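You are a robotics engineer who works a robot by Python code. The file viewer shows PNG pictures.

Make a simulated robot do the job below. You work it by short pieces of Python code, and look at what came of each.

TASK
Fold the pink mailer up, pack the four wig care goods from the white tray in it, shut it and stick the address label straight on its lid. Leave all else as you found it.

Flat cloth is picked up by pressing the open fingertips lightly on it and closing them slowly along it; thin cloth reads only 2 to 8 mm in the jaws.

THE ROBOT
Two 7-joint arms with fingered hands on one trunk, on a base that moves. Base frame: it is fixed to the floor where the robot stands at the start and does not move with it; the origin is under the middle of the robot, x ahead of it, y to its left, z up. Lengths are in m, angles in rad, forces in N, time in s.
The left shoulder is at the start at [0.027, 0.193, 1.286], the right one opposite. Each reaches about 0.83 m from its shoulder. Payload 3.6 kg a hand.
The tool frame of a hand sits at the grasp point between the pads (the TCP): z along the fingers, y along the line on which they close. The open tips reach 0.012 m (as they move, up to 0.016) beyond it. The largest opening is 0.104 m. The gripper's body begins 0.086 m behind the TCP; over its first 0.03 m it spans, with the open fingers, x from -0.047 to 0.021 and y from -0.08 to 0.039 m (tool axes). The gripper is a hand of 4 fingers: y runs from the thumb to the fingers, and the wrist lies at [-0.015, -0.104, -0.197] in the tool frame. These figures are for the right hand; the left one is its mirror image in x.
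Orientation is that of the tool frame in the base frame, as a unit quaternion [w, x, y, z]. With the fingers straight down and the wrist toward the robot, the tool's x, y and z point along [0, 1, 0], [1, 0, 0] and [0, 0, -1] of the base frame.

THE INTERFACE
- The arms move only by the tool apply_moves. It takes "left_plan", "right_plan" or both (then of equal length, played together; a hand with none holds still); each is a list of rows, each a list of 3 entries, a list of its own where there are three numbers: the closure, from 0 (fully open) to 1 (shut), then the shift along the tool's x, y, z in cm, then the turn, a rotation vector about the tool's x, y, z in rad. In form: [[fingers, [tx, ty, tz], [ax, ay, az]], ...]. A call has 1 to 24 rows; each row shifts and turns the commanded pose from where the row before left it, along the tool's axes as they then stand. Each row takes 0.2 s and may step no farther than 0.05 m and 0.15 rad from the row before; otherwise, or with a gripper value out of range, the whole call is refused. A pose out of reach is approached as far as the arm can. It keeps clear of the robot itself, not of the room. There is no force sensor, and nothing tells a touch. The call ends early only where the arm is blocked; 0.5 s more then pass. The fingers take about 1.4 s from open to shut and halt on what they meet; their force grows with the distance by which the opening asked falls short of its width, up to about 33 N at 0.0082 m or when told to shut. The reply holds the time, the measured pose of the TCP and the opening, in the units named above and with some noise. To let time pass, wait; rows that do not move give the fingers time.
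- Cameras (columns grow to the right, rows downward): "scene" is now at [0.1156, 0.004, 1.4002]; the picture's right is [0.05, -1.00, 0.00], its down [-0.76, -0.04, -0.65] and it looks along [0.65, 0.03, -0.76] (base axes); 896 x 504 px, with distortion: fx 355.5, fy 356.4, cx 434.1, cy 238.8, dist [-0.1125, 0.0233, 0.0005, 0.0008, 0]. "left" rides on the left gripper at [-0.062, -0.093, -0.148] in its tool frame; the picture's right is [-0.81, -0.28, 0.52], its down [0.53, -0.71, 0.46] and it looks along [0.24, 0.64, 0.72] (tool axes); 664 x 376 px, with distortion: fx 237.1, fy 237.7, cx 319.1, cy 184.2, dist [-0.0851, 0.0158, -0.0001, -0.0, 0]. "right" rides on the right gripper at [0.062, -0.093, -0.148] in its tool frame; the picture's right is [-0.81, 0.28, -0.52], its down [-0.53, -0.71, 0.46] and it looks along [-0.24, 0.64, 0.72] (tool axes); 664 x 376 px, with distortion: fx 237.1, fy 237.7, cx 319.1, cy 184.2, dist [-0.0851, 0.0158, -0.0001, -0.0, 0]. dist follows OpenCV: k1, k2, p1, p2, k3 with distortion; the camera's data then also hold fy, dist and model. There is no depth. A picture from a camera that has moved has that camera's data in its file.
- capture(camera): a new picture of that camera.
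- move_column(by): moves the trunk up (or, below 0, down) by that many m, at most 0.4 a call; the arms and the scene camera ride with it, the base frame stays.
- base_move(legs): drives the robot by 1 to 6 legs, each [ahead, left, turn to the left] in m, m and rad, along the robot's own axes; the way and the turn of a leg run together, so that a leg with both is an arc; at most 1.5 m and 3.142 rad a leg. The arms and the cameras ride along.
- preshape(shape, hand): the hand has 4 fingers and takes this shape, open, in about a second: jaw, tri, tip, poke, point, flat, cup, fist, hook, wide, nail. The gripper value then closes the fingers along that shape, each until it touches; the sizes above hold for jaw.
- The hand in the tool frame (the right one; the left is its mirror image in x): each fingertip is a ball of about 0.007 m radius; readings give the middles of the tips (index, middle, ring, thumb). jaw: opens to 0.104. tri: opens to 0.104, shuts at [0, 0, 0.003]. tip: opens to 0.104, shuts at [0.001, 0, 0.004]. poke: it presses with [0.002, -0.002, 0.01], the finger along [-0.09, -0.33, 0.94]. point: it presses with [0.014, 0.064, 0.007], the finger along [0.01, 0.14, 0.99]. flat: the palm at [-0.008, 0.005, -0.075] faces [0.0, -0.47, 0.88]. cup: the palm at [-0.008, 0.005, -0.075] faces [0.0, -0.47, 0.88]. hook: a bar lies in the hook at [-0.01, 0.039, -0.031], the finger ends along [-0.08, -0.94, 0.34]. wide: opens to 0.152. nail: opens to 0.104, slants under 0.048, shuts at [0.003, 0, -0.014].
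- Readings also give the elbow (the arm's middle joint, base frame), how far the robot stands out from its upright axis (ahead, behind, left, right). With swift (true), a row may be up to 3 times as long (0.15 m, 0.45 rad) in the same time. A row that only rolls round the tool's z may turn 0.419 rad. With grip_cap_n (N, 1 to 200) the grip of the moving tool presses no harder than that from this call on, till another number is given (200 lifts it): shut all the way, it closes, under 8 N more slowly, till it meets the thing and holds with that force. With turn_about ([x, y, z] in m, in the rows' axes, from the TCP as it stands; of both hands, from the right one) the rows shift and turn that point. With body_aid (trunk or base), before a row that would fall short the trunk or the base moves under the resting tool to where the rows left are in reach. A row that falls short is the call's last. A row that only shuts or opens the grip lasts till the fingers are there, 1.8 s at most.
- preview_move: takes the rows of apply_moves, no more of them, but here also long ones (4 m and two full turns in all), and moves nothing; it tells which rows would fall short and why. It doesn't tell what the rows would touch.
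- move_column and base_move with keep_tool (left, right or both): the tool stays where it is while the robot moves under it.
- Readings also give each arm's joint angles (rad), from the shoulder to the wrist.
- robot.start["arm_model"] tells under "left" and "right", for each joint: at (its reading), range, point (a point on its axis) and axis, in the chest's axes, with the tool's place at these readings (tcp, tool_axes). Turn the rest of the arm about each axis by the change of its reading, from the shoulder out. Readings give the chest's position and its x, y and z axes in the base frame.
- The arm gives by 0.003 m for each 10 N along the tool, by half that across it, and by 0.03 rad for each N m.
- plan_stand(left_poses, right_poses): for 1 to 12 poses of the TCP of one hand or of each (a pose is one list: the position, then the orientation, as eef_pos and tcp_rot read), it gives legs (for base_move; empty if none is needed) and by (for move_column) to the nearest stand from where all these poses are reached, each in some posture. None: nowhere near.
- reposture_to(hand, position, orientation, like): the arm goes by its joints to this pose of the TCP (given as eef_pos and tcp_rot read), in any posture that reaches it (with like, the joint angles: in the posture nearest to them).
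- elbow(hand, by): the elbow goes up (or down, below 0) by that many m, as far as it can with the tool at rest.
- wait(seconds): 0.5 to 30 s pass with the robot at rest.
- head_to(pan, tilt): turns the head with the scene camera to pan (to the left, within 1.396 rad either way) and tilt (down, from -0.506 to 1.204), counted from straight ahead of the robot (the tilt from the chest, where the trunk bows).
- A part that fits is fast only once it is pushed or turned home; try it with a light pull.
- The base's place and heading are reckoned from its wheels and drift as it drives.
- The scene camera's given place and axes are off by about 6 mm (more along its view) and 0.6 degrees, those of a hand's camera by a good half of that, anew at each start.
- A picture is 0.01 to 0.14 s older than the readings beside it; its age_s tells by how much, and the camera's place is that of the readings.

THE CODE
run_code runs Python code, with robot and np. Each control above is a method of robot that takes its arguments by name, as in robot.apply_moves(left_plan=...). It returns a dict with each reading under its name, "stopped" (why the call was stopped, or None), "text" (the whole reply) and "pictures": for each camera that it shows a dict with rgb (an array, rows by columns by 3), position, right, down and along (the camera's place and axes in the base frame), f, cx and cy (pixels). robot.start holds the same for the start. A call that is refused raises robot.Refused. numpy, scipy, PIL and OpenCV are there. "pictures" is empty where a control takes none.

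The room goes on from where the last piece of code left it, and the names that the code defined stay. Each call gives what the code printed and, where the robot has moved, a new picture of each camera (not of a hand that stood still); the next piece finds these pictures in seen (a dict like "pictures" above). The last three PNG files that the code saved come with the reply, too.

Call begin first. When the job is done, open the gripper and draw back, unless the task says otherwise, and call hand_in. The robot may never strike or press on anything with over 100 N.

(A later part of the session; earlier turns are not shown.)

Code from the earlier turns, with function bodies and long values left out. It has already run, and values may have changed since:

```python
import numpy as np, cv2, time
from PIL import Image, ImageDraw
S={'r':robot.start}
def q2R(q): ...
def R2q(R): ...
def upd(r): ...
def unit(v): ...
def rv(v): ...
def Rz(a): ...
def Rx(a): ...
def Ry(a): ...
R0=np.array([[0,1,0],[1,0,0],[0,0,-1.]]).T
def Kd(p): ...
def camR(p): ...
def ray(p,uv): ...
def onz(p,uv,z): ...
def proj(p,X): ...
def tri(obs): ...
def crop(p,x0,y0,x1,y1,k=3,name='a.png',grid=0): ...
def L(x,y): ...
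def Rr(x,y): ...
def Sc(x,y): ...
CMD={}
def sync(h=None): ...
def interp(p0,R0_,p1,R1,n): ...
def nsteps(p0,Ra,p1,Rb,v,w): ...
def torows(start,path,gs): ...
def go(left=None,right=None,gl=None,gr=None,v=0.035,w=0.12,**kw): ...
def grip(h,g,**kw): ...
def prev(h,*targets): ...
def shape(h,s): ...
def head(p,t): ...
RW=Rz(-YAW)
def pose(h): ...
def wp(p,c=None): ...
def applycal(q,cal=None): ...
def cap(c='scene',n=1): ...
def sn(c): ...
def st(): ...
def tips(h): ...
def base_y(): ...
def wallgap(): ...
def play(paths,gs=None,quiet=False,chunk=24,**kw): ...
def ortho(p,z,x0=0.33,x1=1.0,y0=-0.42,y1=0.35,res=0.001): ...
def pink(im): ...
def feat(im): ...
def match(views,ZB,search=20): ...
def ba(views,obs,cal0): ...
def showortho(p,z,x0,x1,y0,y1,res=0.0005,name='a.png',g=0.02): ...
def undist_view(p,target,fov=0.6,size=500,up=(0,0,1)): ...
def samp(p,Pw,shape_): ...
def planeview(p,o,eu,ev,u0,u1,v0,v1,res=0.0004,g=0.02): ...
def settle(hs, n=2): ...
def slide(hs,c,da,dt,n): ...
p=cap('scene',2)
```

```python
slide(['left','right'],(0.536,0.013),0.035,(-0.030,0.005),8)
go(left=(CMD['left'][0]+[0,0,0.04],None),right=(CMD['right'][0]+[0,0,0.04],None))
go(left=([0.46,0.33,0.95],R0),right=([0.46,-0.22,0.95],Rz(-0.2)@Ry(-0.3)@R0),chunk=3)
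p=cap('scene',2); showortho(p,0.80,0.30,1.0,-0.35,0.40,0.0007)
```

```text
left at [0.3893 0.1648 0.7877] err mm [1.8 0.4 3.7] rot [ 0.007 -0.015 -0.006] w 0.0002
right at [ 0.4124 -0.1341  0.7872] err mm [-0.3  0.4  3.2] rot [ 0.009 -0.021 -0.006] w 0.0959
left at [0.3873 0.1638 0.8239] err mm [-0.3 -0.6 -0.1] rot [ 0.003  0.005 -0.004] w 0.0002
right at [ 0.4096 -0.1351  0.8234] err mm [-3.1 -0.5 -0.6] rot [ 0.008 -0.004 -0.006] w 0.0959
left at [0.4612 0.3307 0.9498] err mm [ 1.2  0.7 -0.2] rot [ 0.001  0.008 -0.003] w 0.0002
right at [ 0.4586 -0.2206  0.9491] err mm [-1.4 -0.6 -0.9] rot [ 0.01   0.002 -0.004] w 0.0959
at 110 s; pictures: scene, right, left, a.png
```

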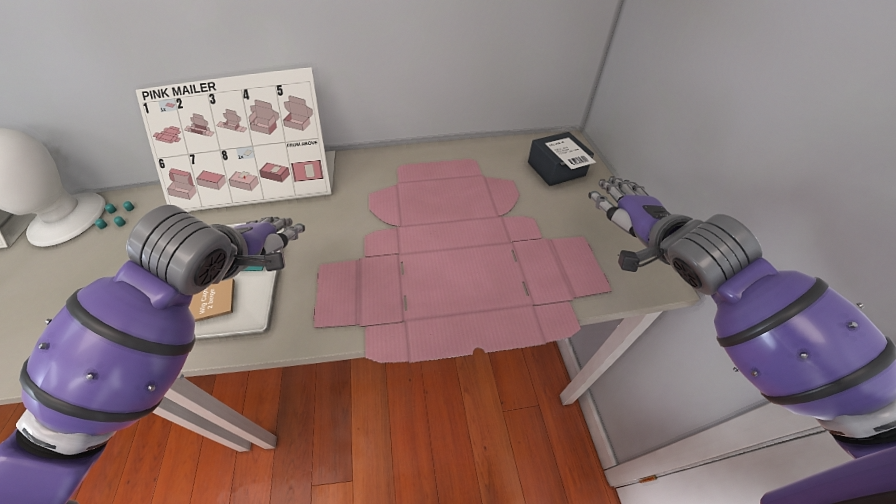

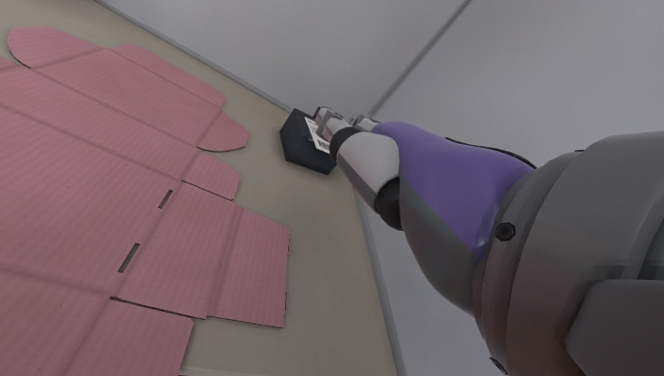

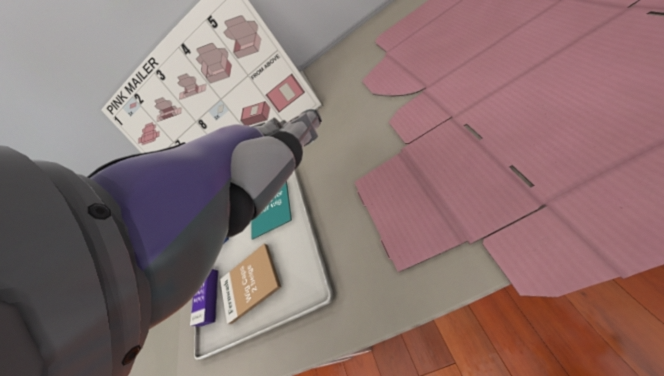

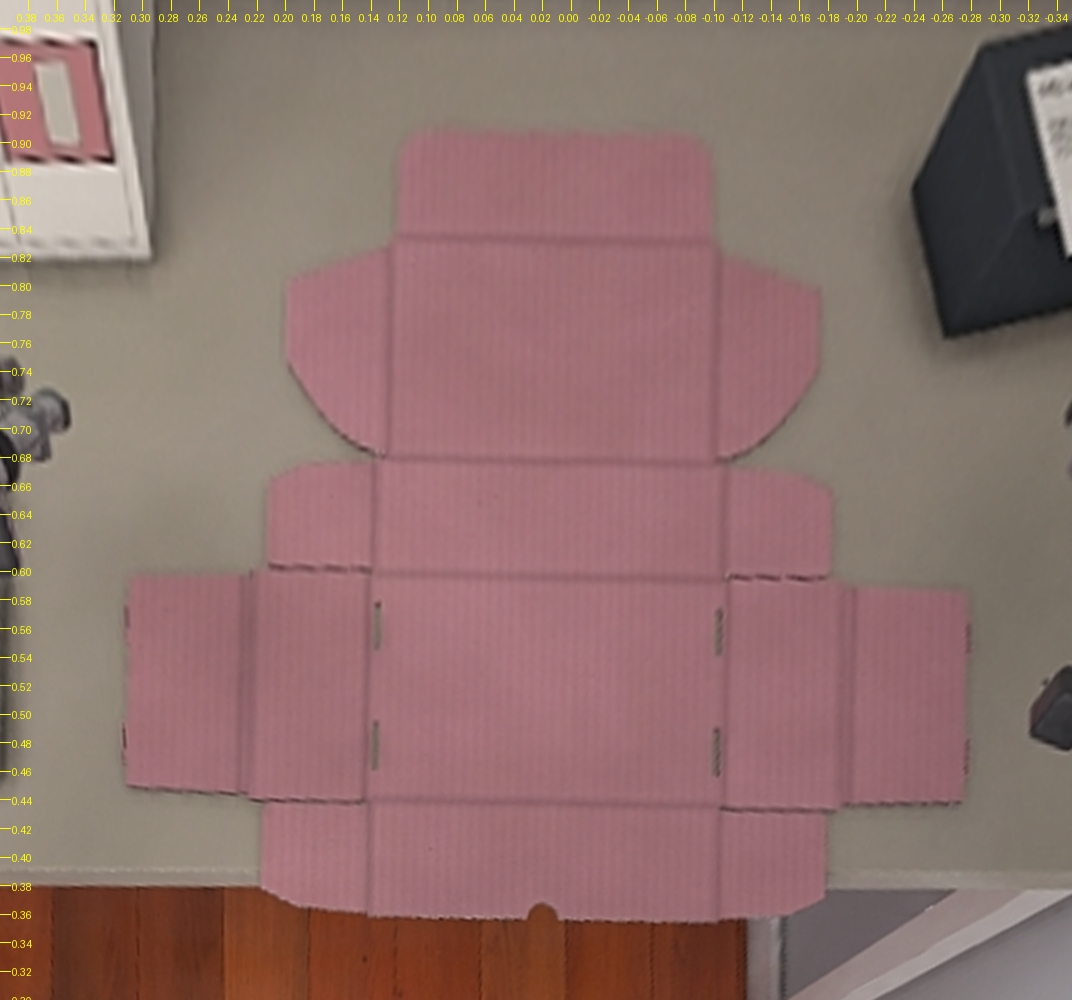

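```python
src7=r'''
BX=dict(x=0.518,y=0.0165,a=-0.016,z=0.801,F=0,B=0,lid=0,tuck=0,dL=0,dR=0,eFL=0,eFR=0,eBL=0,eBR=0,sL=0,sR=0,rL=0,rR=0,iL=0,iR=0)
HX,HY,HW=0.079,0.1257,0.1235
def T4(R=np.eye(3),t=(0,0,0)):
    M=np.eye(4); M[:3,:3]=R; M[:3,3]=t; return M
def frames(b):
    # each panel frame: x outward from its hinge, y along the hinge, z inner normal
    d=np.radians; Fr={}
    Fr['base']=B0=T4(Rz(b['a']),(b['x'],b['y'],b['z']))
    def ch(P,t,yaw,ang): return P@T4(Rz(yaw)@Ry(-d(ang)),t)
    Fr['F']=ch(B0,(-HX,0,0),np.pi,b['F']); Fr['B']=ch(B0,(HX,0,0),0,b['B'])
    Fr['eFL']=ch(Fr['F'],(0,-HW,0),-np.pi/2,b['eFL']); Fr['eFR']=ch(Fr['F'],(0,HW,0),np.pi/2,b['eFR'])
    Fr['eBL']=ch(Fr['B'],(0,HW,0),np.pi/2,b['eBL']); Fr['eBR']=ch(Fr['B'],(0,-HW,0),-np.pi/2,b['eBR'])
    Fr['lid']=ch(Fr['B'],(0.081,0,0),0,b['lid']); Fr['tuck']=ch(Fr['lid'],(0.1545,0,0),0,b['tuck'])
    Fr['dL']=ch(Fr['lid'],(0,0.1145,0),np.pi/2,b['dL']); Fr['dR']=ch(Fr['lid'],(0,-0.1145,0),-np.pi/2,b['dR'])
    for s,k in((1,'L'),(-1,'R')):
        Fr['s'+k]=ch(B0,(0,s*HY,0),s*np.pi/2,b['s'+k]); Fr['r'+k]=ch(Fr['s'+k],(0.081,0,0),0,b['r'+k]); Fr['i'+k]=ch(Fr['r'+k],(0.008,0,0),0,b['i'+k])
    return Fr
def rect(L,w): return [(0,-w),(L,-w),(L,w),(0,w)]
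def mir(P,s): return [(x,s*y) for x,y in P]
EAR=[(0,0.003),(0.074,0.003),(0.074,0.060),(0.048,0.075),(0,0.078)]
DUST=[(0,0.002),(0.015,0.005),(0.03,0.013),(0.05,0.034),(0.064,0.055),(0.072,0.07),(0.072,0.124),(0,0.150)]
POLY={'base':[(-HX,-HY),(HX,-HY),(HX,HY),(-HX,HY)],'F':rect(0.080,HW),'B':rect(0.081,HW),'eFL':mir(EAR,1),'eFR':mir(EAR,-1),'eBL':mir(EAR,-1),'eBR':mir(EAR,1),
'lid':rect(0.1545,0.1145),'tuck':[(0,-.109),(.063,-.109),(.075,-.097),(.075,.097),(.063,.109),(0,.109)],'dL':mir(DUST,-1),'dR':mir(DUST,1),
'sL':rect(0.081,0.081),'sR':rect(0.081,0.081),'rL':rect(.008,.077),'rR':rect(.008,.077),'iL':rect(.078,.075),'iR':rect(.078,.075)}
def ppt(name,x,y,z=0,b=None): return (frames(b or BX)[name]@[x,y,z,1])[:3]
def overlay(p,b=None,box=None,k=3,name='a.png',only=None,extra=(),gam=0.8):
    b=b or BX; Fr=frames(b); segs=[]
    for n,P in POLY.items():
        if only and n not in only: continue
        Q=np.array([(Fr[n]@[x,y,0,1])[:3] for x,y in P+P[:1]])
        Q=np.concatenate([np.linspace(Q[i],Q[i+1],8) for i in range(len(Q)-1)])
        c=(Q-p['position'])@camR(p); ok=(c[:,2]>0.02)&((c[:,0]**2+c[:,1]**2)<4.5*c[:,2]**2)
        if ok.sum()>1: segs.append((proj(p,Q),ok))
    H,W_=p['rgb'].shape[:2]
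    if box is None:
        al=np.concatenate([s[o] for s,o in segs]); box=(max(0,int(al[:,0].min())-25),max(0,int(al[:,1].min())-25),min(W_,int(al[:,0].max())+25),min(H,int(al[:,1].max())+25))
    x0,y0,x1,y1=box
    im=cv2.resize((255*(p['rgb'][y0:y1,x0:x1]/255.)**gam).astype(np.uint8),None,fx=k,fy=k,interpolation=cv2.INTER_CUBIC)
    for s,o in segs:
        s=((s-[x0,y0]+.5)*k-.5)
        for i in range(len(s)-1):
            if o[i] and o[i+1] and i%2==0: cv2.line(im,tuple(np.round(s[i]*4).astype(int).tolist()),tuple(np.round(s[i+1]*4).astype(int).tolist()),(0,255,255),1,cv2.LINE_AA,2)
    for X in extra:
        s=(proj(p,X)[0]-[x0,y0]+.5)*k; cv2.circle(im,(int(s[0]),int(s[1])),4,(255,255,0),1)
    if name: Image.fromarray(im).save(name); print(name,'box',box,'k',k)
    return im
def mp(h,v): return np.array(v,float)*([-1,1,1] if h=='left' else [1,1,1])
PT={'poke':(0.0015,0.005,0.0051),'point':(0.0141,0.0645,0.0)}
def at(h,X,R,pt=None):
    pt=mp(h,PT[pt or S['r'][h+'_shape']]) if not hasattr(pt,'__len__') or isinstance(pt,str) else mp(h,pt)
    return (np.array(X,float)-R@pt,R)
def ori(yaw=0,pitch=0,roll=0): return Rz(yaw)@Ry(-pitch)@Rx(roll)@R0
def dense(h,targets,v=0.03,w=0.12):
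    out=[];c=CMD[h]
    for t in targets:
        out+=interp(*c,*t,nsteps(*c,*t,v,w)); c=t
    return out
def path(h,targets,v=0.03,w=0.12,g=None,**kw): return play({h:dense(h,targets,v,w)},{h:g},**kw)
def pv(h,targets):
    t=prev(h,*targets); print(h,t.split('\n')[0][:400]); return 'every row' in t
'''
open('h7.py','w').write(src7); exec(src7)
overlay(p,k=4)
shape('left','poke'); shape('right','point')
Rl=ori(-1.2,0.0)
pv('left',[at('left',[0.525,0.07,0.88],Rl),at('left',[0.525,0.07,0.81],Rl)])
def arcF(th,r=0.066,y=-0.05,off=0.009):
    return ppt('F',r,-y,-off,dict(BX,F=th))
for yaw in (0,0.3):
  for pit in (1.05,0.85):
    Rr_=ori(yaw,pit)
    pv('right',[at('right',[0.33,-0.04,0.9],Rr_),at('right',[0.335,-0.04,0.78],Rr_)]+[at('right',arcF(t),Rr_) for t in (0,30,60,90,120)])
```

```text
a.png box (289, 132, 637, 386) k 4
left every row is in reach
right every row is in reach
right every row is in reach
right every row is in reach
right every row is in reach
at 112 s; pictures: scene, right, a.png
```

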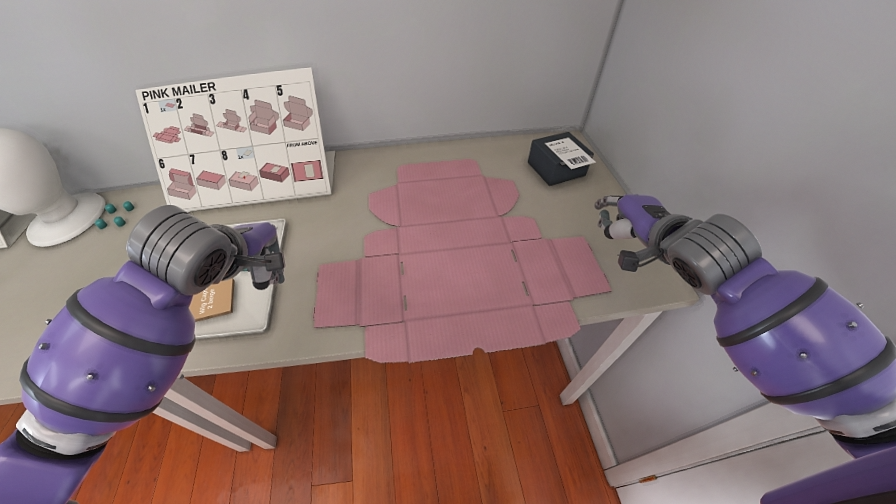

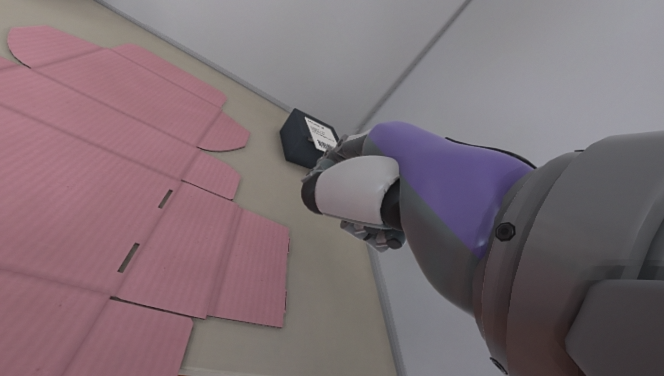

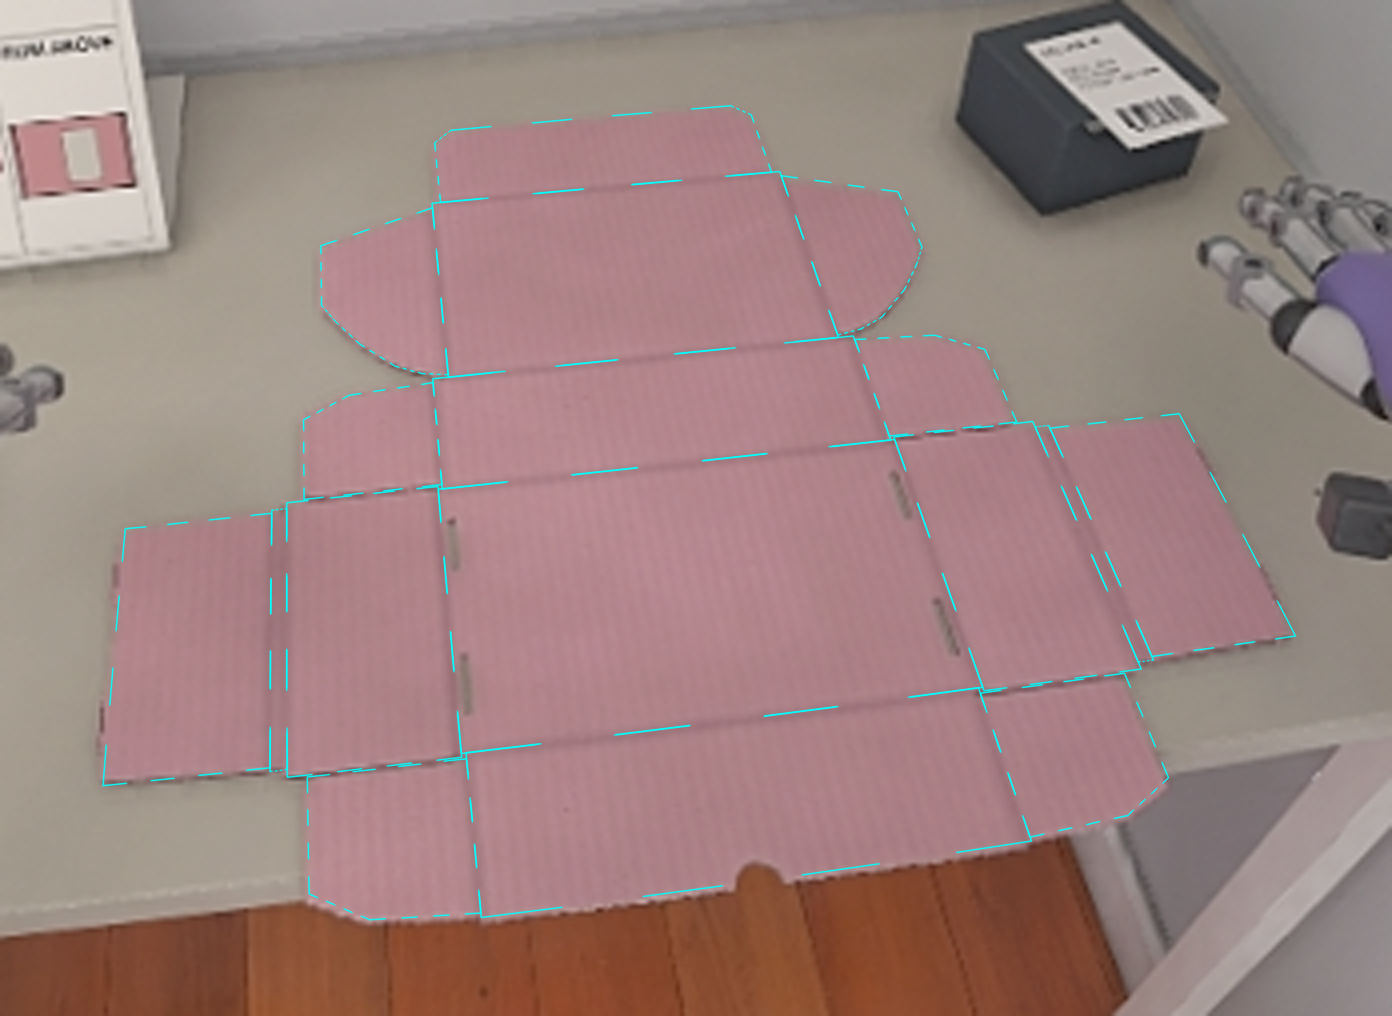

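```python
src8=r'''
def err(h): return pose(h)[0]-CMD[h][0]
def press(h,thr=0.0022,step=0.0015,maxn=12,d=(0,0,-1)):
    d=np.array(d,float)
    for i in range(maxn):
        play({h:[(CMD[h][0]+d*step,CMD[h][1])]},quiet=True)
        e=-err(h)@d
        if e>thr: break
    print(h,'press cmd',CMD[h][0],'err',(err(h)*1000).round(1),'tips z',tips(h)[:,2].round(4),'n',i+1)
def rel(h,d,v=0.03,**kw): return path(h,[(CMD[h][0]+np.array(d,float),CMD[h][1])],v=v,**kw)
'''
open('h8.py','w').write(src8); exec(src8)
Rl=ori(-1.2,0.0); Rr_=ori(0.1,1.0)
path('left',[at('left',[0.525,0.07,0.88],Rl),at('left',[0.525,0.07,0.817],Rl)])
press('left')
path('right',[at('right',[0.33,-0.05,0.92],Rr_),at('right',[0.335,-0.05,0.78],Rr_)],chunk=4)
path('right',[at('right',[0.371,-0.05,0.781],Rr_)],v=0.015); st(); print(tips('right'))
```

```text
left at [0.523  0.0741 0.8207] err mm [-1.6 -1.1 -1.4] rot [-0.     0.002 -0.002] w 0.0002
left press cmd [0.5246 0.0752 0.8101] err [-0.9 -2.   2.6] tips z [0.8103 0.8603 0.8673 0.8539] n 8
right at [ 0.3008 -0.0663  0.725 ] err mm [-0.9  1.2 -0.7] rot [ 0.002 -0.005  0.   ] w 0.096
right at [ 0.3362 -0.0663  0.7276] err mm [-1.5  1.2  0.9] rot [ 0.002 -0.001  0.002] w 0.096
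left [0.525  0.0722 0.8114] y [ 0.36 -0.93 -0.  ] z [-0. -0. -1.] w 0.0002 poke q [1.002, 0.044, -0.852, 0.874, 1.019, -0.934, -0.784] elb [0.258 0.323 1.073]
right [ 0.3362 -0.0663  0.7276] y [0.54 0.05 0.84] z [ 0.84  0.09 -0.54] w 0.096 point q [-0.091, 0.007, 0.171, 1.049, -0.314, 0.969, 0.269] elb [-0.047 -0.066  0.981]
t 127.5 stopped None out [0.578, 0.26, 0.263, 0.305]
[[ 0.367  -0.049   0.78  ]
 [ 0.2848 -0.0817  0.7531]
 [ 0.2818 -0.097   0.7536]
 [ 0.3276 -0.0507  0.7671]]
at 128 s; pictures: scene, right, left
```

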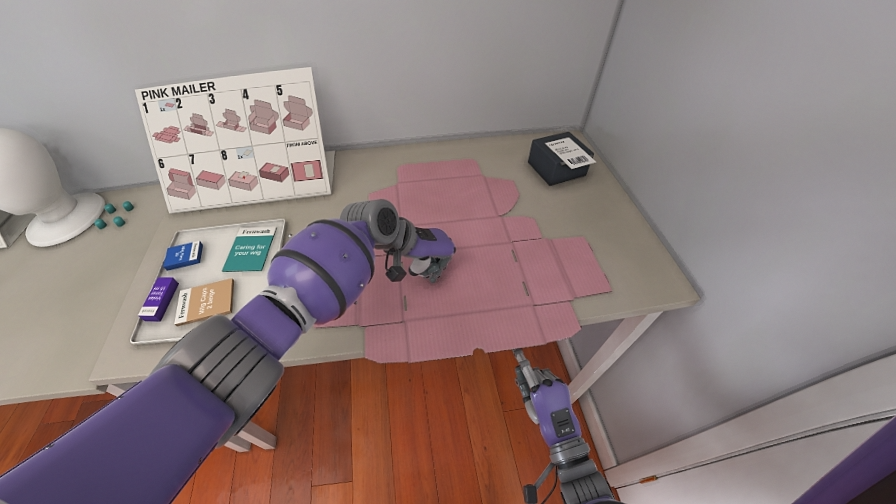

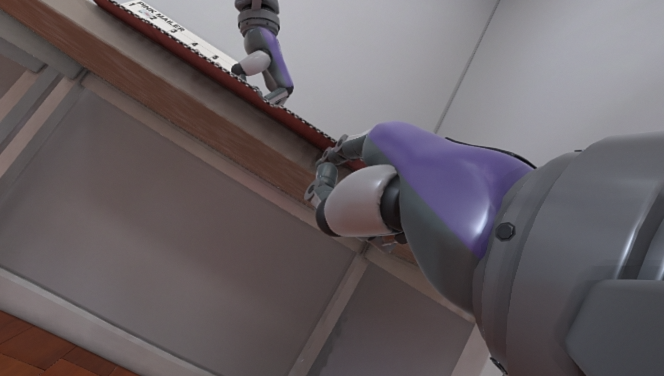

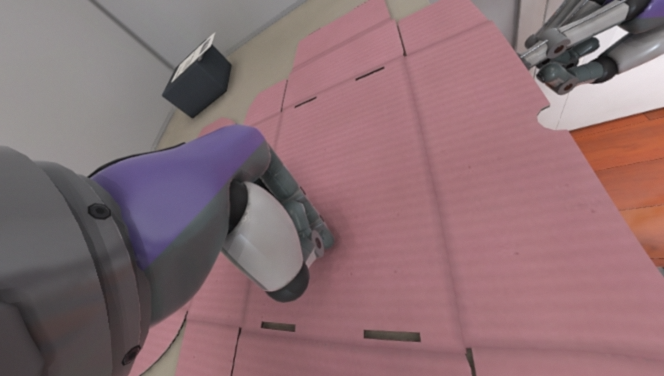

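```python
PT['point']=(0.0141,0.062,0.0)
def arcF(th,r=0.066,y=-0.066,off=0.009):
    return ppt('F',r,-y,-off,dict(BX,F=th))
print(arcF(0),arcF(90))
path('right',[at('right',arcF(t),Rr_) for t in range(0,91,9)])
print(tips('right'),tips('left')[0])
p=cap('scene',2); overlay(p,dict(BX,F=90),box=(330,200,630,400),k=4)
```

```text
[ 0.372  -0.0472  0.792 ] [ 0.429  -0.0481  0.867 ]
right at [ 0.3946 -0.0649  0.8145] err mm [-2.4  0.6 -0.3] rot [ 0.003 -0.002 -0.001] w 0.0003
[[ 0.4279 -0.0467  0.8694]
 [ 0.3431 -0.0802  0.84  ]
 [ 0.3402 -0.0955  0.8404]
 [ 0.3861 -0.0494  0.854 ]] [0.5278 0.0673 0.8105]
a.png box (330, 200, 630, 400) k 4
at 130 s; pictures: scene, right, left, a.png
```

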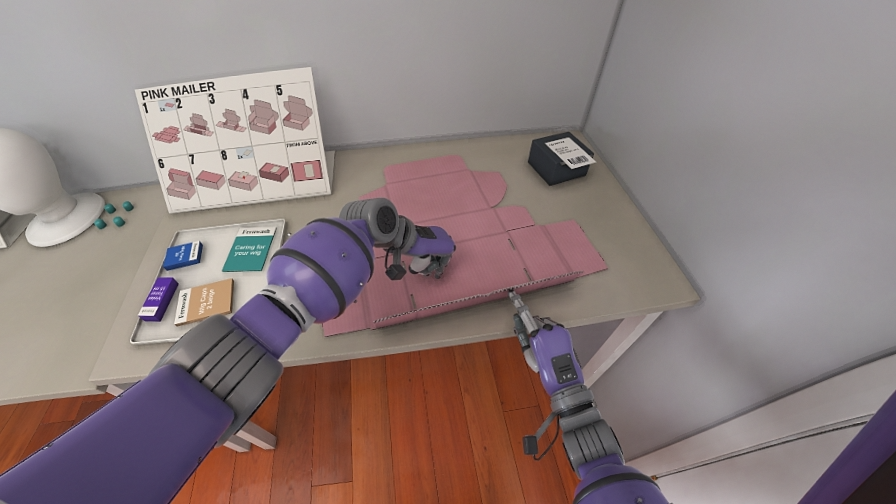

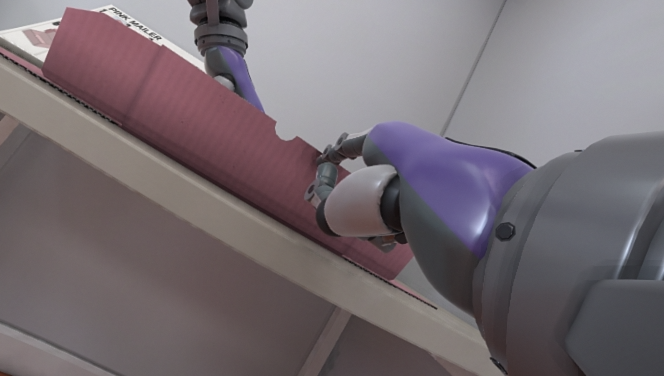

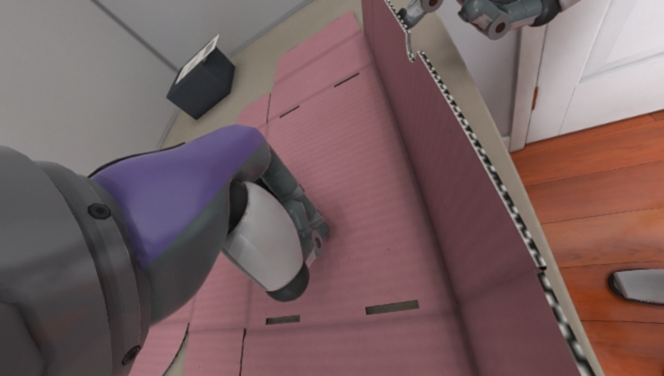

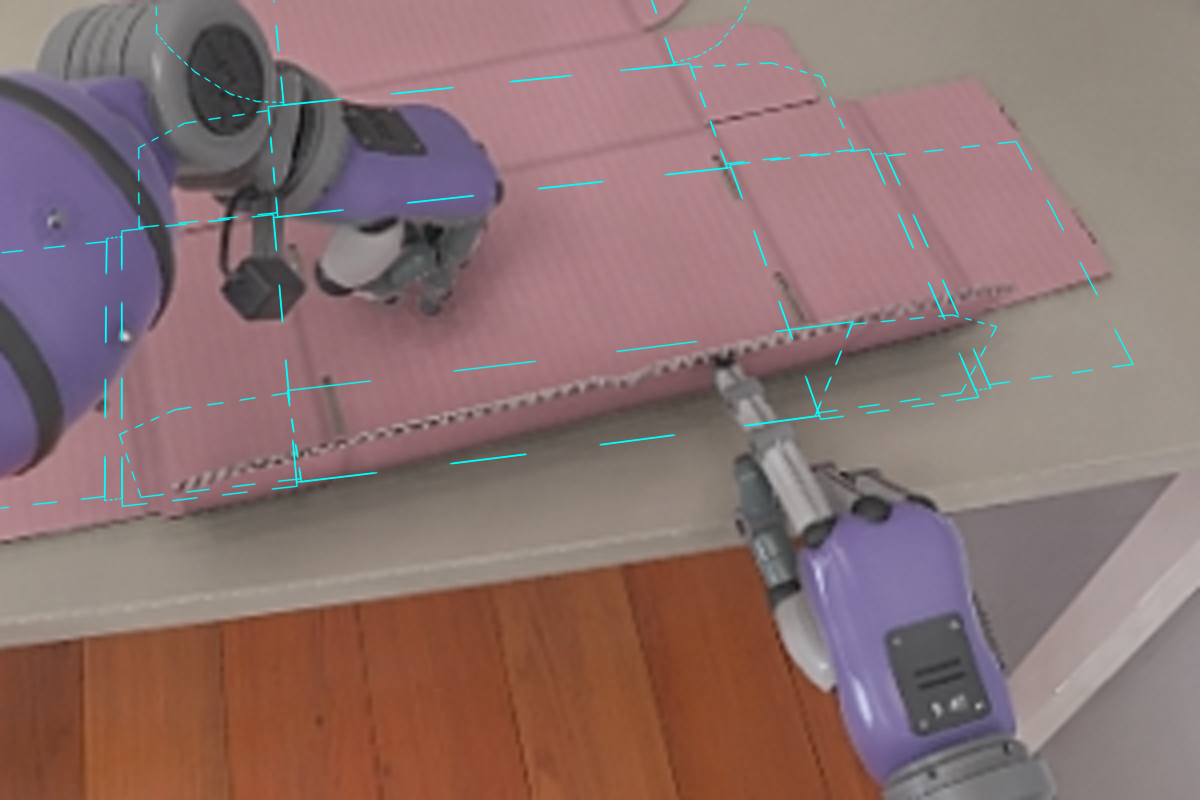

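```python
src9=r'''
from matplotlib.path import Path as MPath
'''
src9=r'''
from scipy.optimize import minimize
from scipy.ndimage import map_coordinates
def fproj(p,X):
    c=(X-p['position'])@camR(p); zz=np.maximum(c[:,2],1e-3); a=c[:,0]/zz; b=c[:,1]/zz; r2=a*a+b*b
    k1,k2,p1,p2,_=p['dist']; f=1+k1*r2+k2*r2*r2
    u=p['f']*(a*f+2*p1*a*b+p2*(r2+2*a*a))+p['cx']; v=p['fy']*(b*f+p1*(r2+2*b*b)+2*p2*a*b)+p['cy']
    H,W_=p['rgb'].shape[:2]
    return np.c_[u,v],(c[:,2]>0.02)&(r2<4.5)&(u>1)&(u<W_-2)&(v>1)&(v<H-2)
def inpoly(P,Q):
    P=np.array(P); x,y=Q[:,0],Q[:,1]; ins=np.zeros(len(Q),bool)
    for i in range(len(P)):
        (x0,y0),(x1,y1)=P[i],P[i-1]
        if y0!=y1: ins^=((y0>y)!=(y1>y))&(x<(x1-x0)*(y-y0)/(y1-y0)+x0)
    return ins
SAMP={}
for n_,P_ in POLY.items():
    L_=[]
    for i in range(len(P_)):
        a_,b_=np.array(P_[i-1]),np.array(P_[i]); m=max(1,int(np.linalg.norm(b_-a_)/0.006))
        for t in (np.arange(m)+.5)/m: L_.append(np.r_[a_+(b_-a_)*t,0,1,unit(b_-a_),0,0])
    SAMP[n_]=np.array(L_)
def edgepts(b):
    Fr=frames(b); return np.concatenate([(SAMP[n][:,:4]@Fr[n].T)[:,:3] for n in POLY]),np.concatenate([(SAMP[n][:,4:]@Fr[n].T)[:,:3] for n in POLY]),Fr
def visible(p,X,Fr):
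    vis=np.ones(len(X),bool)
    for n,P in POLY.items():
        Mi=np.linalg.inv(Fr[n]); o=Mi[:3,:3]@p['position']+Mi[:3,3]; Q=X@Mi[:3,:3].T+Mi[:3,3]
        m=(Q[:,2]*o[2]<0)&(np.abs(Q[:,2])>0.0025)
        t=o[2]/(o[2]-Q[:,2]+1e-12); I=o+(Q-o)*t[:,None]
        vis&=~(m&inpoly(P,I))
    return vis
def gradmaps(p,s):
    f=p['rgb'].astype(np.float32); k=pink(p['rgb'])
    pk=(k>0.065)&(f[...,0]>f[...,2]*1.08)&(f[...,2]>f[...,1]*0.93)
    near=cv2.dilate(pk.astype(np.uint8),np.ones((5,5),np.uint8)).astype(np.float32)
    out=[]
    for ch in (np.log(f.sum(-1)+20)*1.0,np.clip(k,0.02,0.12)*6):
        g=cv2.GaussianBlur(ch,(0,0),0.7); gx=cv2.Sobel(g,cv2.CV_32F,1,0)/8; gy=cv2.Sobel(g,cv2.CV_32F,0,1)/8
        out.append((gx,gy))
    J=[sum(a*a for a,b in out),sum(a*b for a,b in out),sum(b*b for a,b in out)]
    m=np.sqrt(J[0]+J[2])+1e-6; w=np.minimum(m,0.06)/m/m*near
    return [cv2.GaussianBlur(j*w,(0,0),s) for j in (J[0]-J[2],2*J[1])]
def fit(ps,b0,free,scales=(4,2,1),tries=1,quiet=False):
    sc=np.array([0.003 if k in'xyz' else 0.015 if k=='a' else 3. for k in free]); b=dict(b0)
    for s in scales:
        Gs=[gradmaps(p,s) for p in ps]
        X,D,Fr=edgepts(b); vs=[visible(p,X,Fr) for p in ps]
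        def cost(x):
            bb=dict(b); 
            for k,v in zip(free,x*sc): bb[k]=b[k]+v
            X,D,_=edgepts(bb); c=0
            for p,Gm,v in zip(ps,Gs,vs):
                u,ok=fproj(p,X[v]); u2,_=fproj(p,X[v]+D[v]*0.002); t=(u2-u)[ok]; u=u[ok]; an=2*np.arctan2(t[:,1],t[:,0])
                c+=np.sum(map_coordinates(Gm[0],u.T[::-1],order=1)*np.cos(an)+map_coordinates(Gm[1],u.T[::-1],order=1)*np.sin(an))
            return c
        best=None
        for i in range(tries if s==scales[0] else 1):
            x0=np.random.randn(len(free))*3*(i>0)
            r=minimize(cost,x0,method='BFGS',options=dict(eps=0.02,maxiter=40,gtol=1e-3))
            if best is None or r.fun<best.fun: best=r
        for k,v in zip(free,best.x*sc): b[k]=b[k]+v
    if not quiet: print('fit',{k:round(float(b[k]),4 if k in 'xyza' else 1) for k in free},'score',round(-best.fun,2))
    return b
'''
open('h9.py','w').write(src9); exec(src9)
ps=[cap('scene',2),cap('left',2)]
b=fit(ps,dict(BX,x=0.528,y=0.018,a=0.12,F=68),['x','y','a','F'],tries=3)
rel('right',[-0.06,0,-0.01],v=0.015)
ps=[cap('scene',2),cap('left',2)]
b2=fit(ps,dict(b,F=45),['x','y','a','F'],tries=5)
overlay(ps[0],b2,box=(300,140,630,400),k=3)
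```

```text
fit {'x': 0.5336, 'y': 0.0073, 'a': 0.111, 'F': 61.5} score 49.62
right at [ 0.3355 -0.0633  0.8053] err mm [-1.5  2.2  0.5] rot [ 0.002 -0.    -0.001] w 0.0003
fit {'x': 0.5346, 'y': 0.0086, 'a': 0.1093, 'F': 39.7} score 49.6
a.png box (300, 140, 630, 400) k 3
at 132 s; pictures: scene, right, a.png
```

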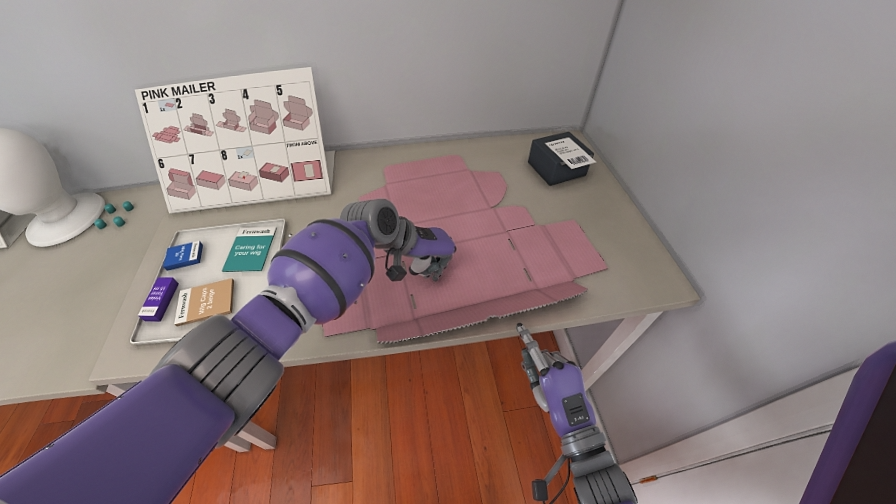

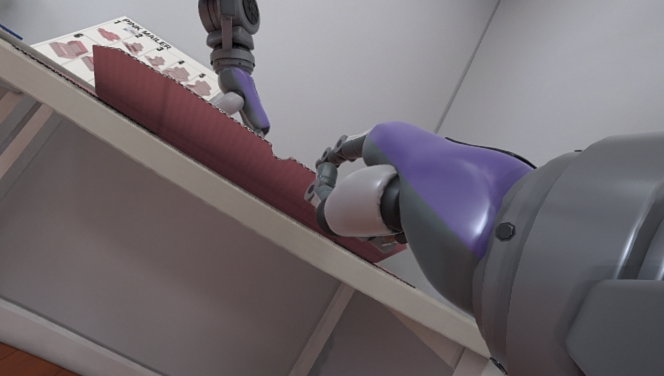

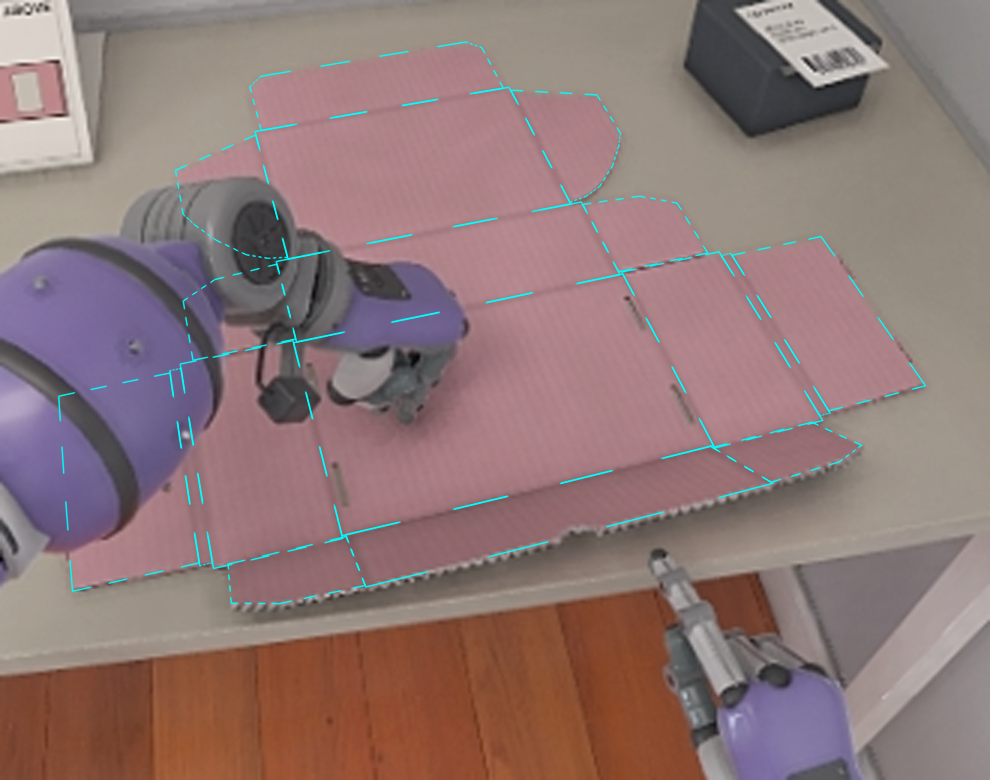

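```python
BX.update(b2)
rel('left',[0,0,0.04]); shape('left','jaw')
Rl=ori(-1.35,0.0)
X=ppt('base',0.01,0.03); pv('left',[(X+[0,0,0.05],Rl),(X+[0,0,0.012],Rl)])
path('left',[(X+[0,0,0.05],Rl),(X+[0,0,0.018],Rl)]); press('left',thr=0.003)
path('right',[(np.array([0.30,-0.08,0.90]),Rr_)])
shape('right','hook'); print(S['r']['right_fingertips'])
E=ppt('iR',0.04,0.075); print(E)
Rh=ori(0.1,0)
pv('right',[(np.array([0.45,-0.15,0.97]),ori(0,0.3)),(E+[0,0,0.08],Rh),(E+[0,0,0.0],Rh)])
```

```text
left at [0.5258 0.0749 0.8498] err mm [ 1.2 -0.3 -0.3] rot [-0.     0.002 -0.001] w 0.0002
left every row is in reach
left at [0.5409 0.0369 0.8194] err mm [-0.4 -2.6  0.4] rot [-0.004  0.004 -0.005] w 0.0962
STOPPED None | ['left hand out of reach, approached as far as the arm can: row 1 (row 1: the arm is stretched; short by 0.003 m and 0.0 rad)']
left [0.5393 0.0386 0.8157]
left press cmd [0.5393 0.0386 0.8097] err [-0.7  0.6  3.5] tips z [0.8109 0.8101 0.8132 0.8106] n 7
right at [ 0.2994 -0.0796  0.8972] err mm [-0.6  0.4 -2.8] rot [ 0.001 -0.     0.001] w 0.0003
[[0.0078, 0.0334, -0.0151], [-0.0101, 0.0381, -0.0085], [-0.0288, 0.0347, -0.013], [0.0476, 0.0497, -0.042]]
[ 0.637  -0.2364  0.801 ]
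right right hand would fall short: row 3 (row 3: the arm is stretched; short by 0.038 m and 0.0 rad; the last pose is in reach with the trunk moved by -0.1 m; with body_aid the robot looks for a place from which the rows are in reach)
at 146 s; pictures: scene, right, left
```

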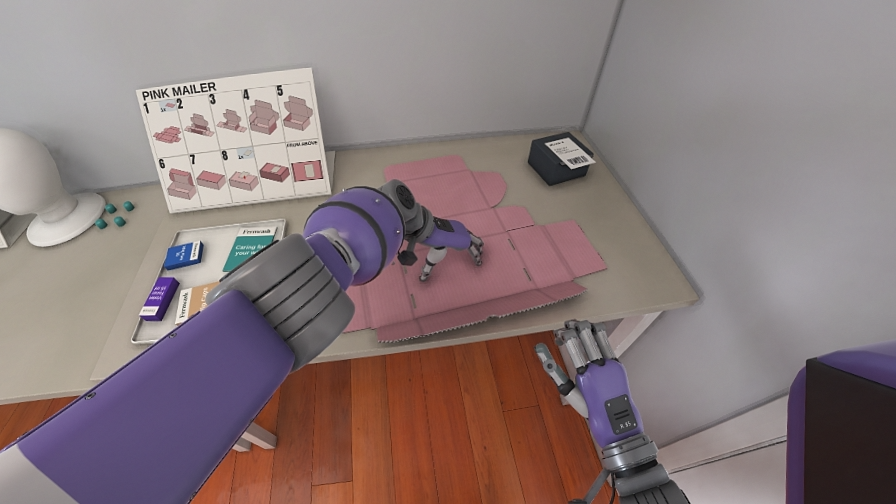

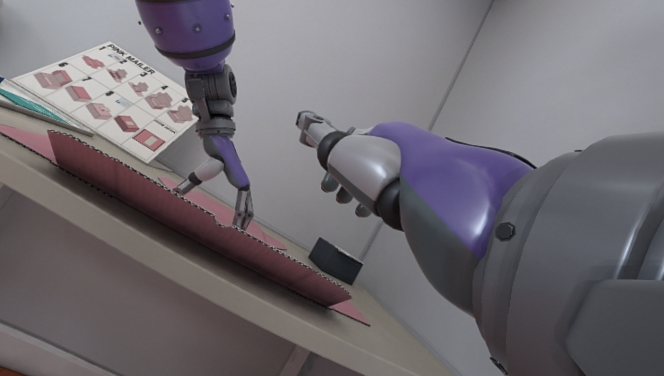

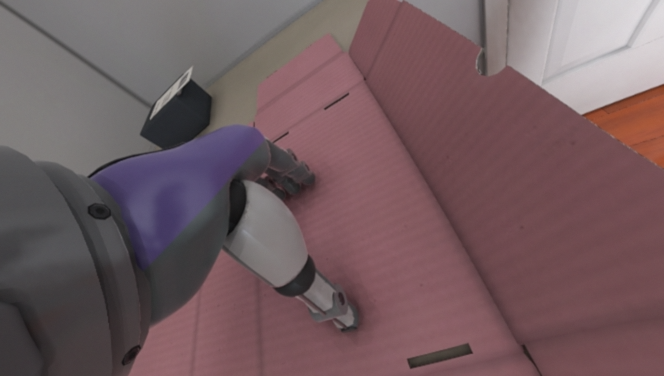

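```python
shape('right','point')
Rr_=ori(0.2,0.95)
def arcF(th,r=0.062,y=-0.03,off=0.012):
    return ppt('F',r,-y,-off,dict(BX,F=th))
T=[at('right',arcF(25)+[-0.04,0,0.0],Rr_),at('right',arcF(25),Rr_)]+[at('right',arcF(t),Rr_) for t in range(33,114,8)]
pv('right',T)
path('right',T[:2]); path('right',T[2:])
ps=[cap('scene',2),cap('left',2)]
b=fit(ps,dict(BX,F=110),['x','y','a','F'],tries=2)
path('right',[at('right',arcF(t),Rr_) for t in (100,85,70)],v=0.012)
ps=[cap('scene',2),cap('left',2)]
b2=fit(ps,dict(b,F=88),['x','y','a','F'],tries=3)
overlay(ps[0],b2,box=(300,140,630,400),k=3)
```

```text
right every row is in reach
right at [ 0.3634 -0.056   0.765 ] err mm [-2.5  1.5 -0.9] rot [ 0.005  0.002 -0.006] w 0.0
right at [ 0.4378 -0.0496  0.8136] err mm [-2.1 -0.2  1.3] rot [ 0.005 -0.007 -0.003] w 0.0
fit {'x': 0.5349, 'y': 0.0095, 'a': 0.1117, 'F': 104.1} score 39.14
right at [ 0.3929 -0.0547  0.8037] err mm [-1.6 -0.3 -1. ] rot [ 0.003 -0.    -0.005] w 0.0
fit {'x': 0.5366, 'y': 0.0083, 'a': 0.1137, 'F': 78.8} score 43.83
a.png box (300, 140, 630, 400) k 3
at 164 s; pictures: scene, right, a.png
```

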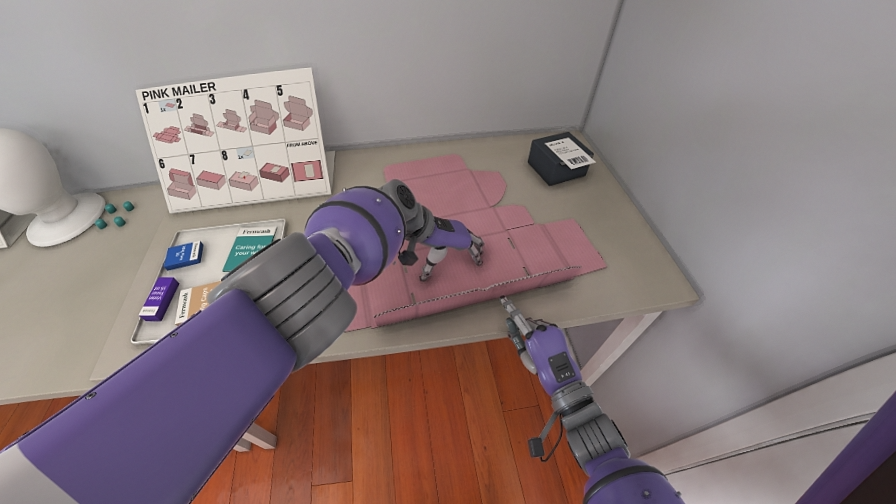

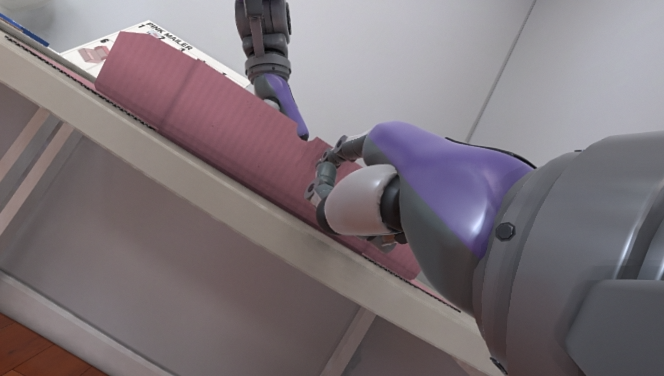

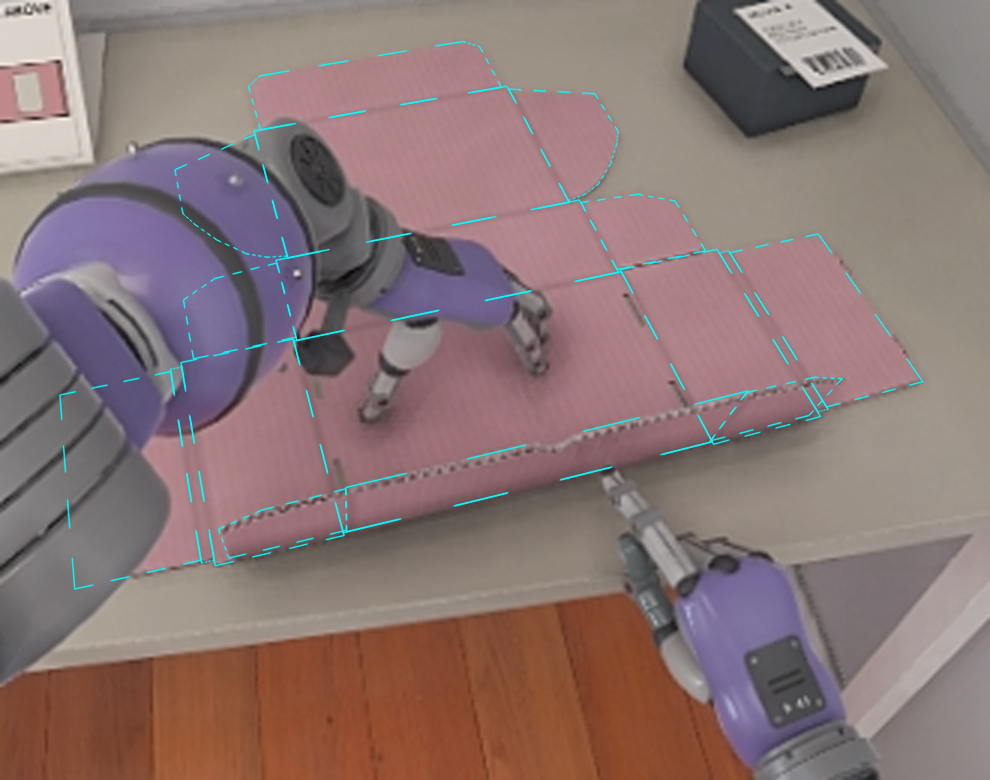

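```python
BX.update(b2)
path('right',[at('right',arcF(t),Rr_) for t in range(78,127,8)],v=0.012)
ps=[cap('scene',2),cap('left',2)]
b=fit(ps,dict(BX,F=118),['x','y','a','F'],tries=2)
path('right',[at('right',arcF(t),Rr_) for t in (115,100,85,75)],v=0.012)
ps=[cap('scene',2),cap('left',2)]
b2=fit(ps,dict(b,F=90),['x','y','a','F'],tries=3); BX.update(b2)
path('right',[(np.array([0.34,-0.10,0.92]),ori(0,0.7))])
rel('left',[0,0,0.10])
r=upd(robot.move_column(by=-0.12,keep_tool='both')); sync(); st(); print(RW@r['chest position'],r['chest axes'],r['trunk travel left (down, up)'])
```

```text
right at [ 0.453  -0.0495  0.8071] err mm [-2.4 -1.  -0.7] rot [ 0.005 -0.007 -0.004] w 0.0
fit {'x': 0.5377, 'y': 0.0083, 'a': 0.1159, 'F': 116.9} score 38.66
right at [ 0.4003 -0.0548  0.8085] err mm [-1.2 -0.2  1.2] rot [ 0.003 -0.    -0.005] w 0.0
fit {'x': 0.538, 'y': 0.0085, 'a': 0.1156, 'F': 83.1} score 43.19
right at [ 0.338  -0.1007  0.9188] err mm [-2.  -0.7 -1.2] rot [ 0.003  0.    -0.004] w 0.0
left at [0.5371 0.0381 0.9099] err mm [-2.2 -0.5  0.2] rot [-0.004  0.    -0.002] w 0.1011
left [0.5391 0.038  0.9105] y [ 0.21 -0.98  0.  ] z [-0. -0. -1.] w 0.1011 jaw q [1.543, 0.202, -1.306, 1.215, 1.415, -0.998, -0.476] elb [0.345 0.364 1.116]
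right [ 0.3385 -0.0995  0.92  ] y [ 0.76 -0.    0.65] z [ 0.65  0.   -0.76] w 0.0 point q [-0.492, 0.325, 0.126, 2.485, -0.286, -0.312, 0.613] elb [-0.156 -0.155  1.023]
t 173.7 stopped None out [0.59, 0.26, 0.301, 0.365]
[0.0345 0.1372 1.2397] [[0.894, 0.2496, -0.372], [-0.2689, 0.9632, 0.0], [0.3583, 0.1, 0.9282]] [-0.459, 0.077]
at 174 s; pictures: scene, right, left
```

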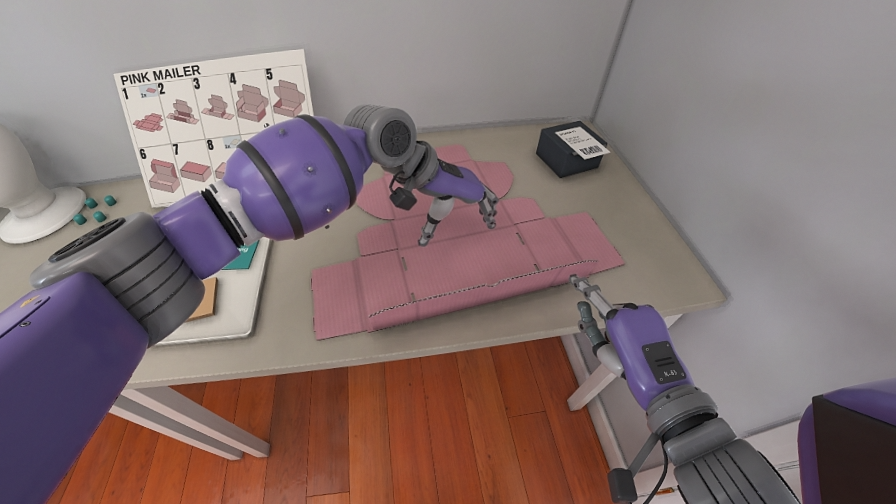

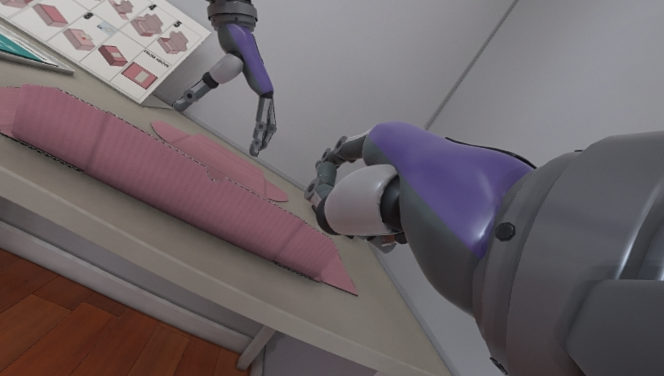

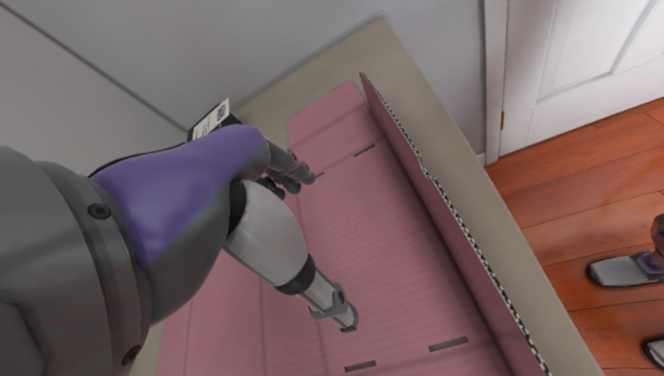

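```python
print(r['text'][:300])
ps=[cap('scene',2),cap('left',2),cap('right',2)]
b2=fit(ps,BX,['x','y','a','F'],tries=3); BX.update(b2)
for p in ps: fit([p],BX,['x','y','F'],tries=1)
a=overlay(ps[1],box=(280,40,664,376),k=2.5,name=None); b_=overlay(ps[2],box=(0,0,384,336),k=2.5,name=None)
Image.fromarray(np.hstack([a,b_])).save('a.png')
```

```text
clock: 173.7
left_eef_pos: [0.5081, 0.184, 0.9105]
left_tcp_rot: [0.001, 0.97, 0.244, -0.001]
left_width: 0.1011
left_shape: jaw
left_fingertips: [[-0.0052, 0.0574, 0.0032], [0.0108, 0.0596, 0.0037], [0.0271, 0.0589, 0.001], [-0.0002, -0.0593, 0.0032]]
left_joint angles: [1.543, 0.202, -1.306, 1.215
fit {'x': 0.5375, 'y': 0.0065, 'a': 0.1129, 'F': 83.3} score 76.6
fit {'x': 0.5382, 'y': 0.0073, 'F': 78.9} score 34.63
fit {'x': 0.5374, 'y': 0.0065, 'F': 83.2} score 18.85
fit {'x': 0.5382, 'y': 0.0083, 'F': 78.5} score 24.15
at 174 s; pictures: a.png
```

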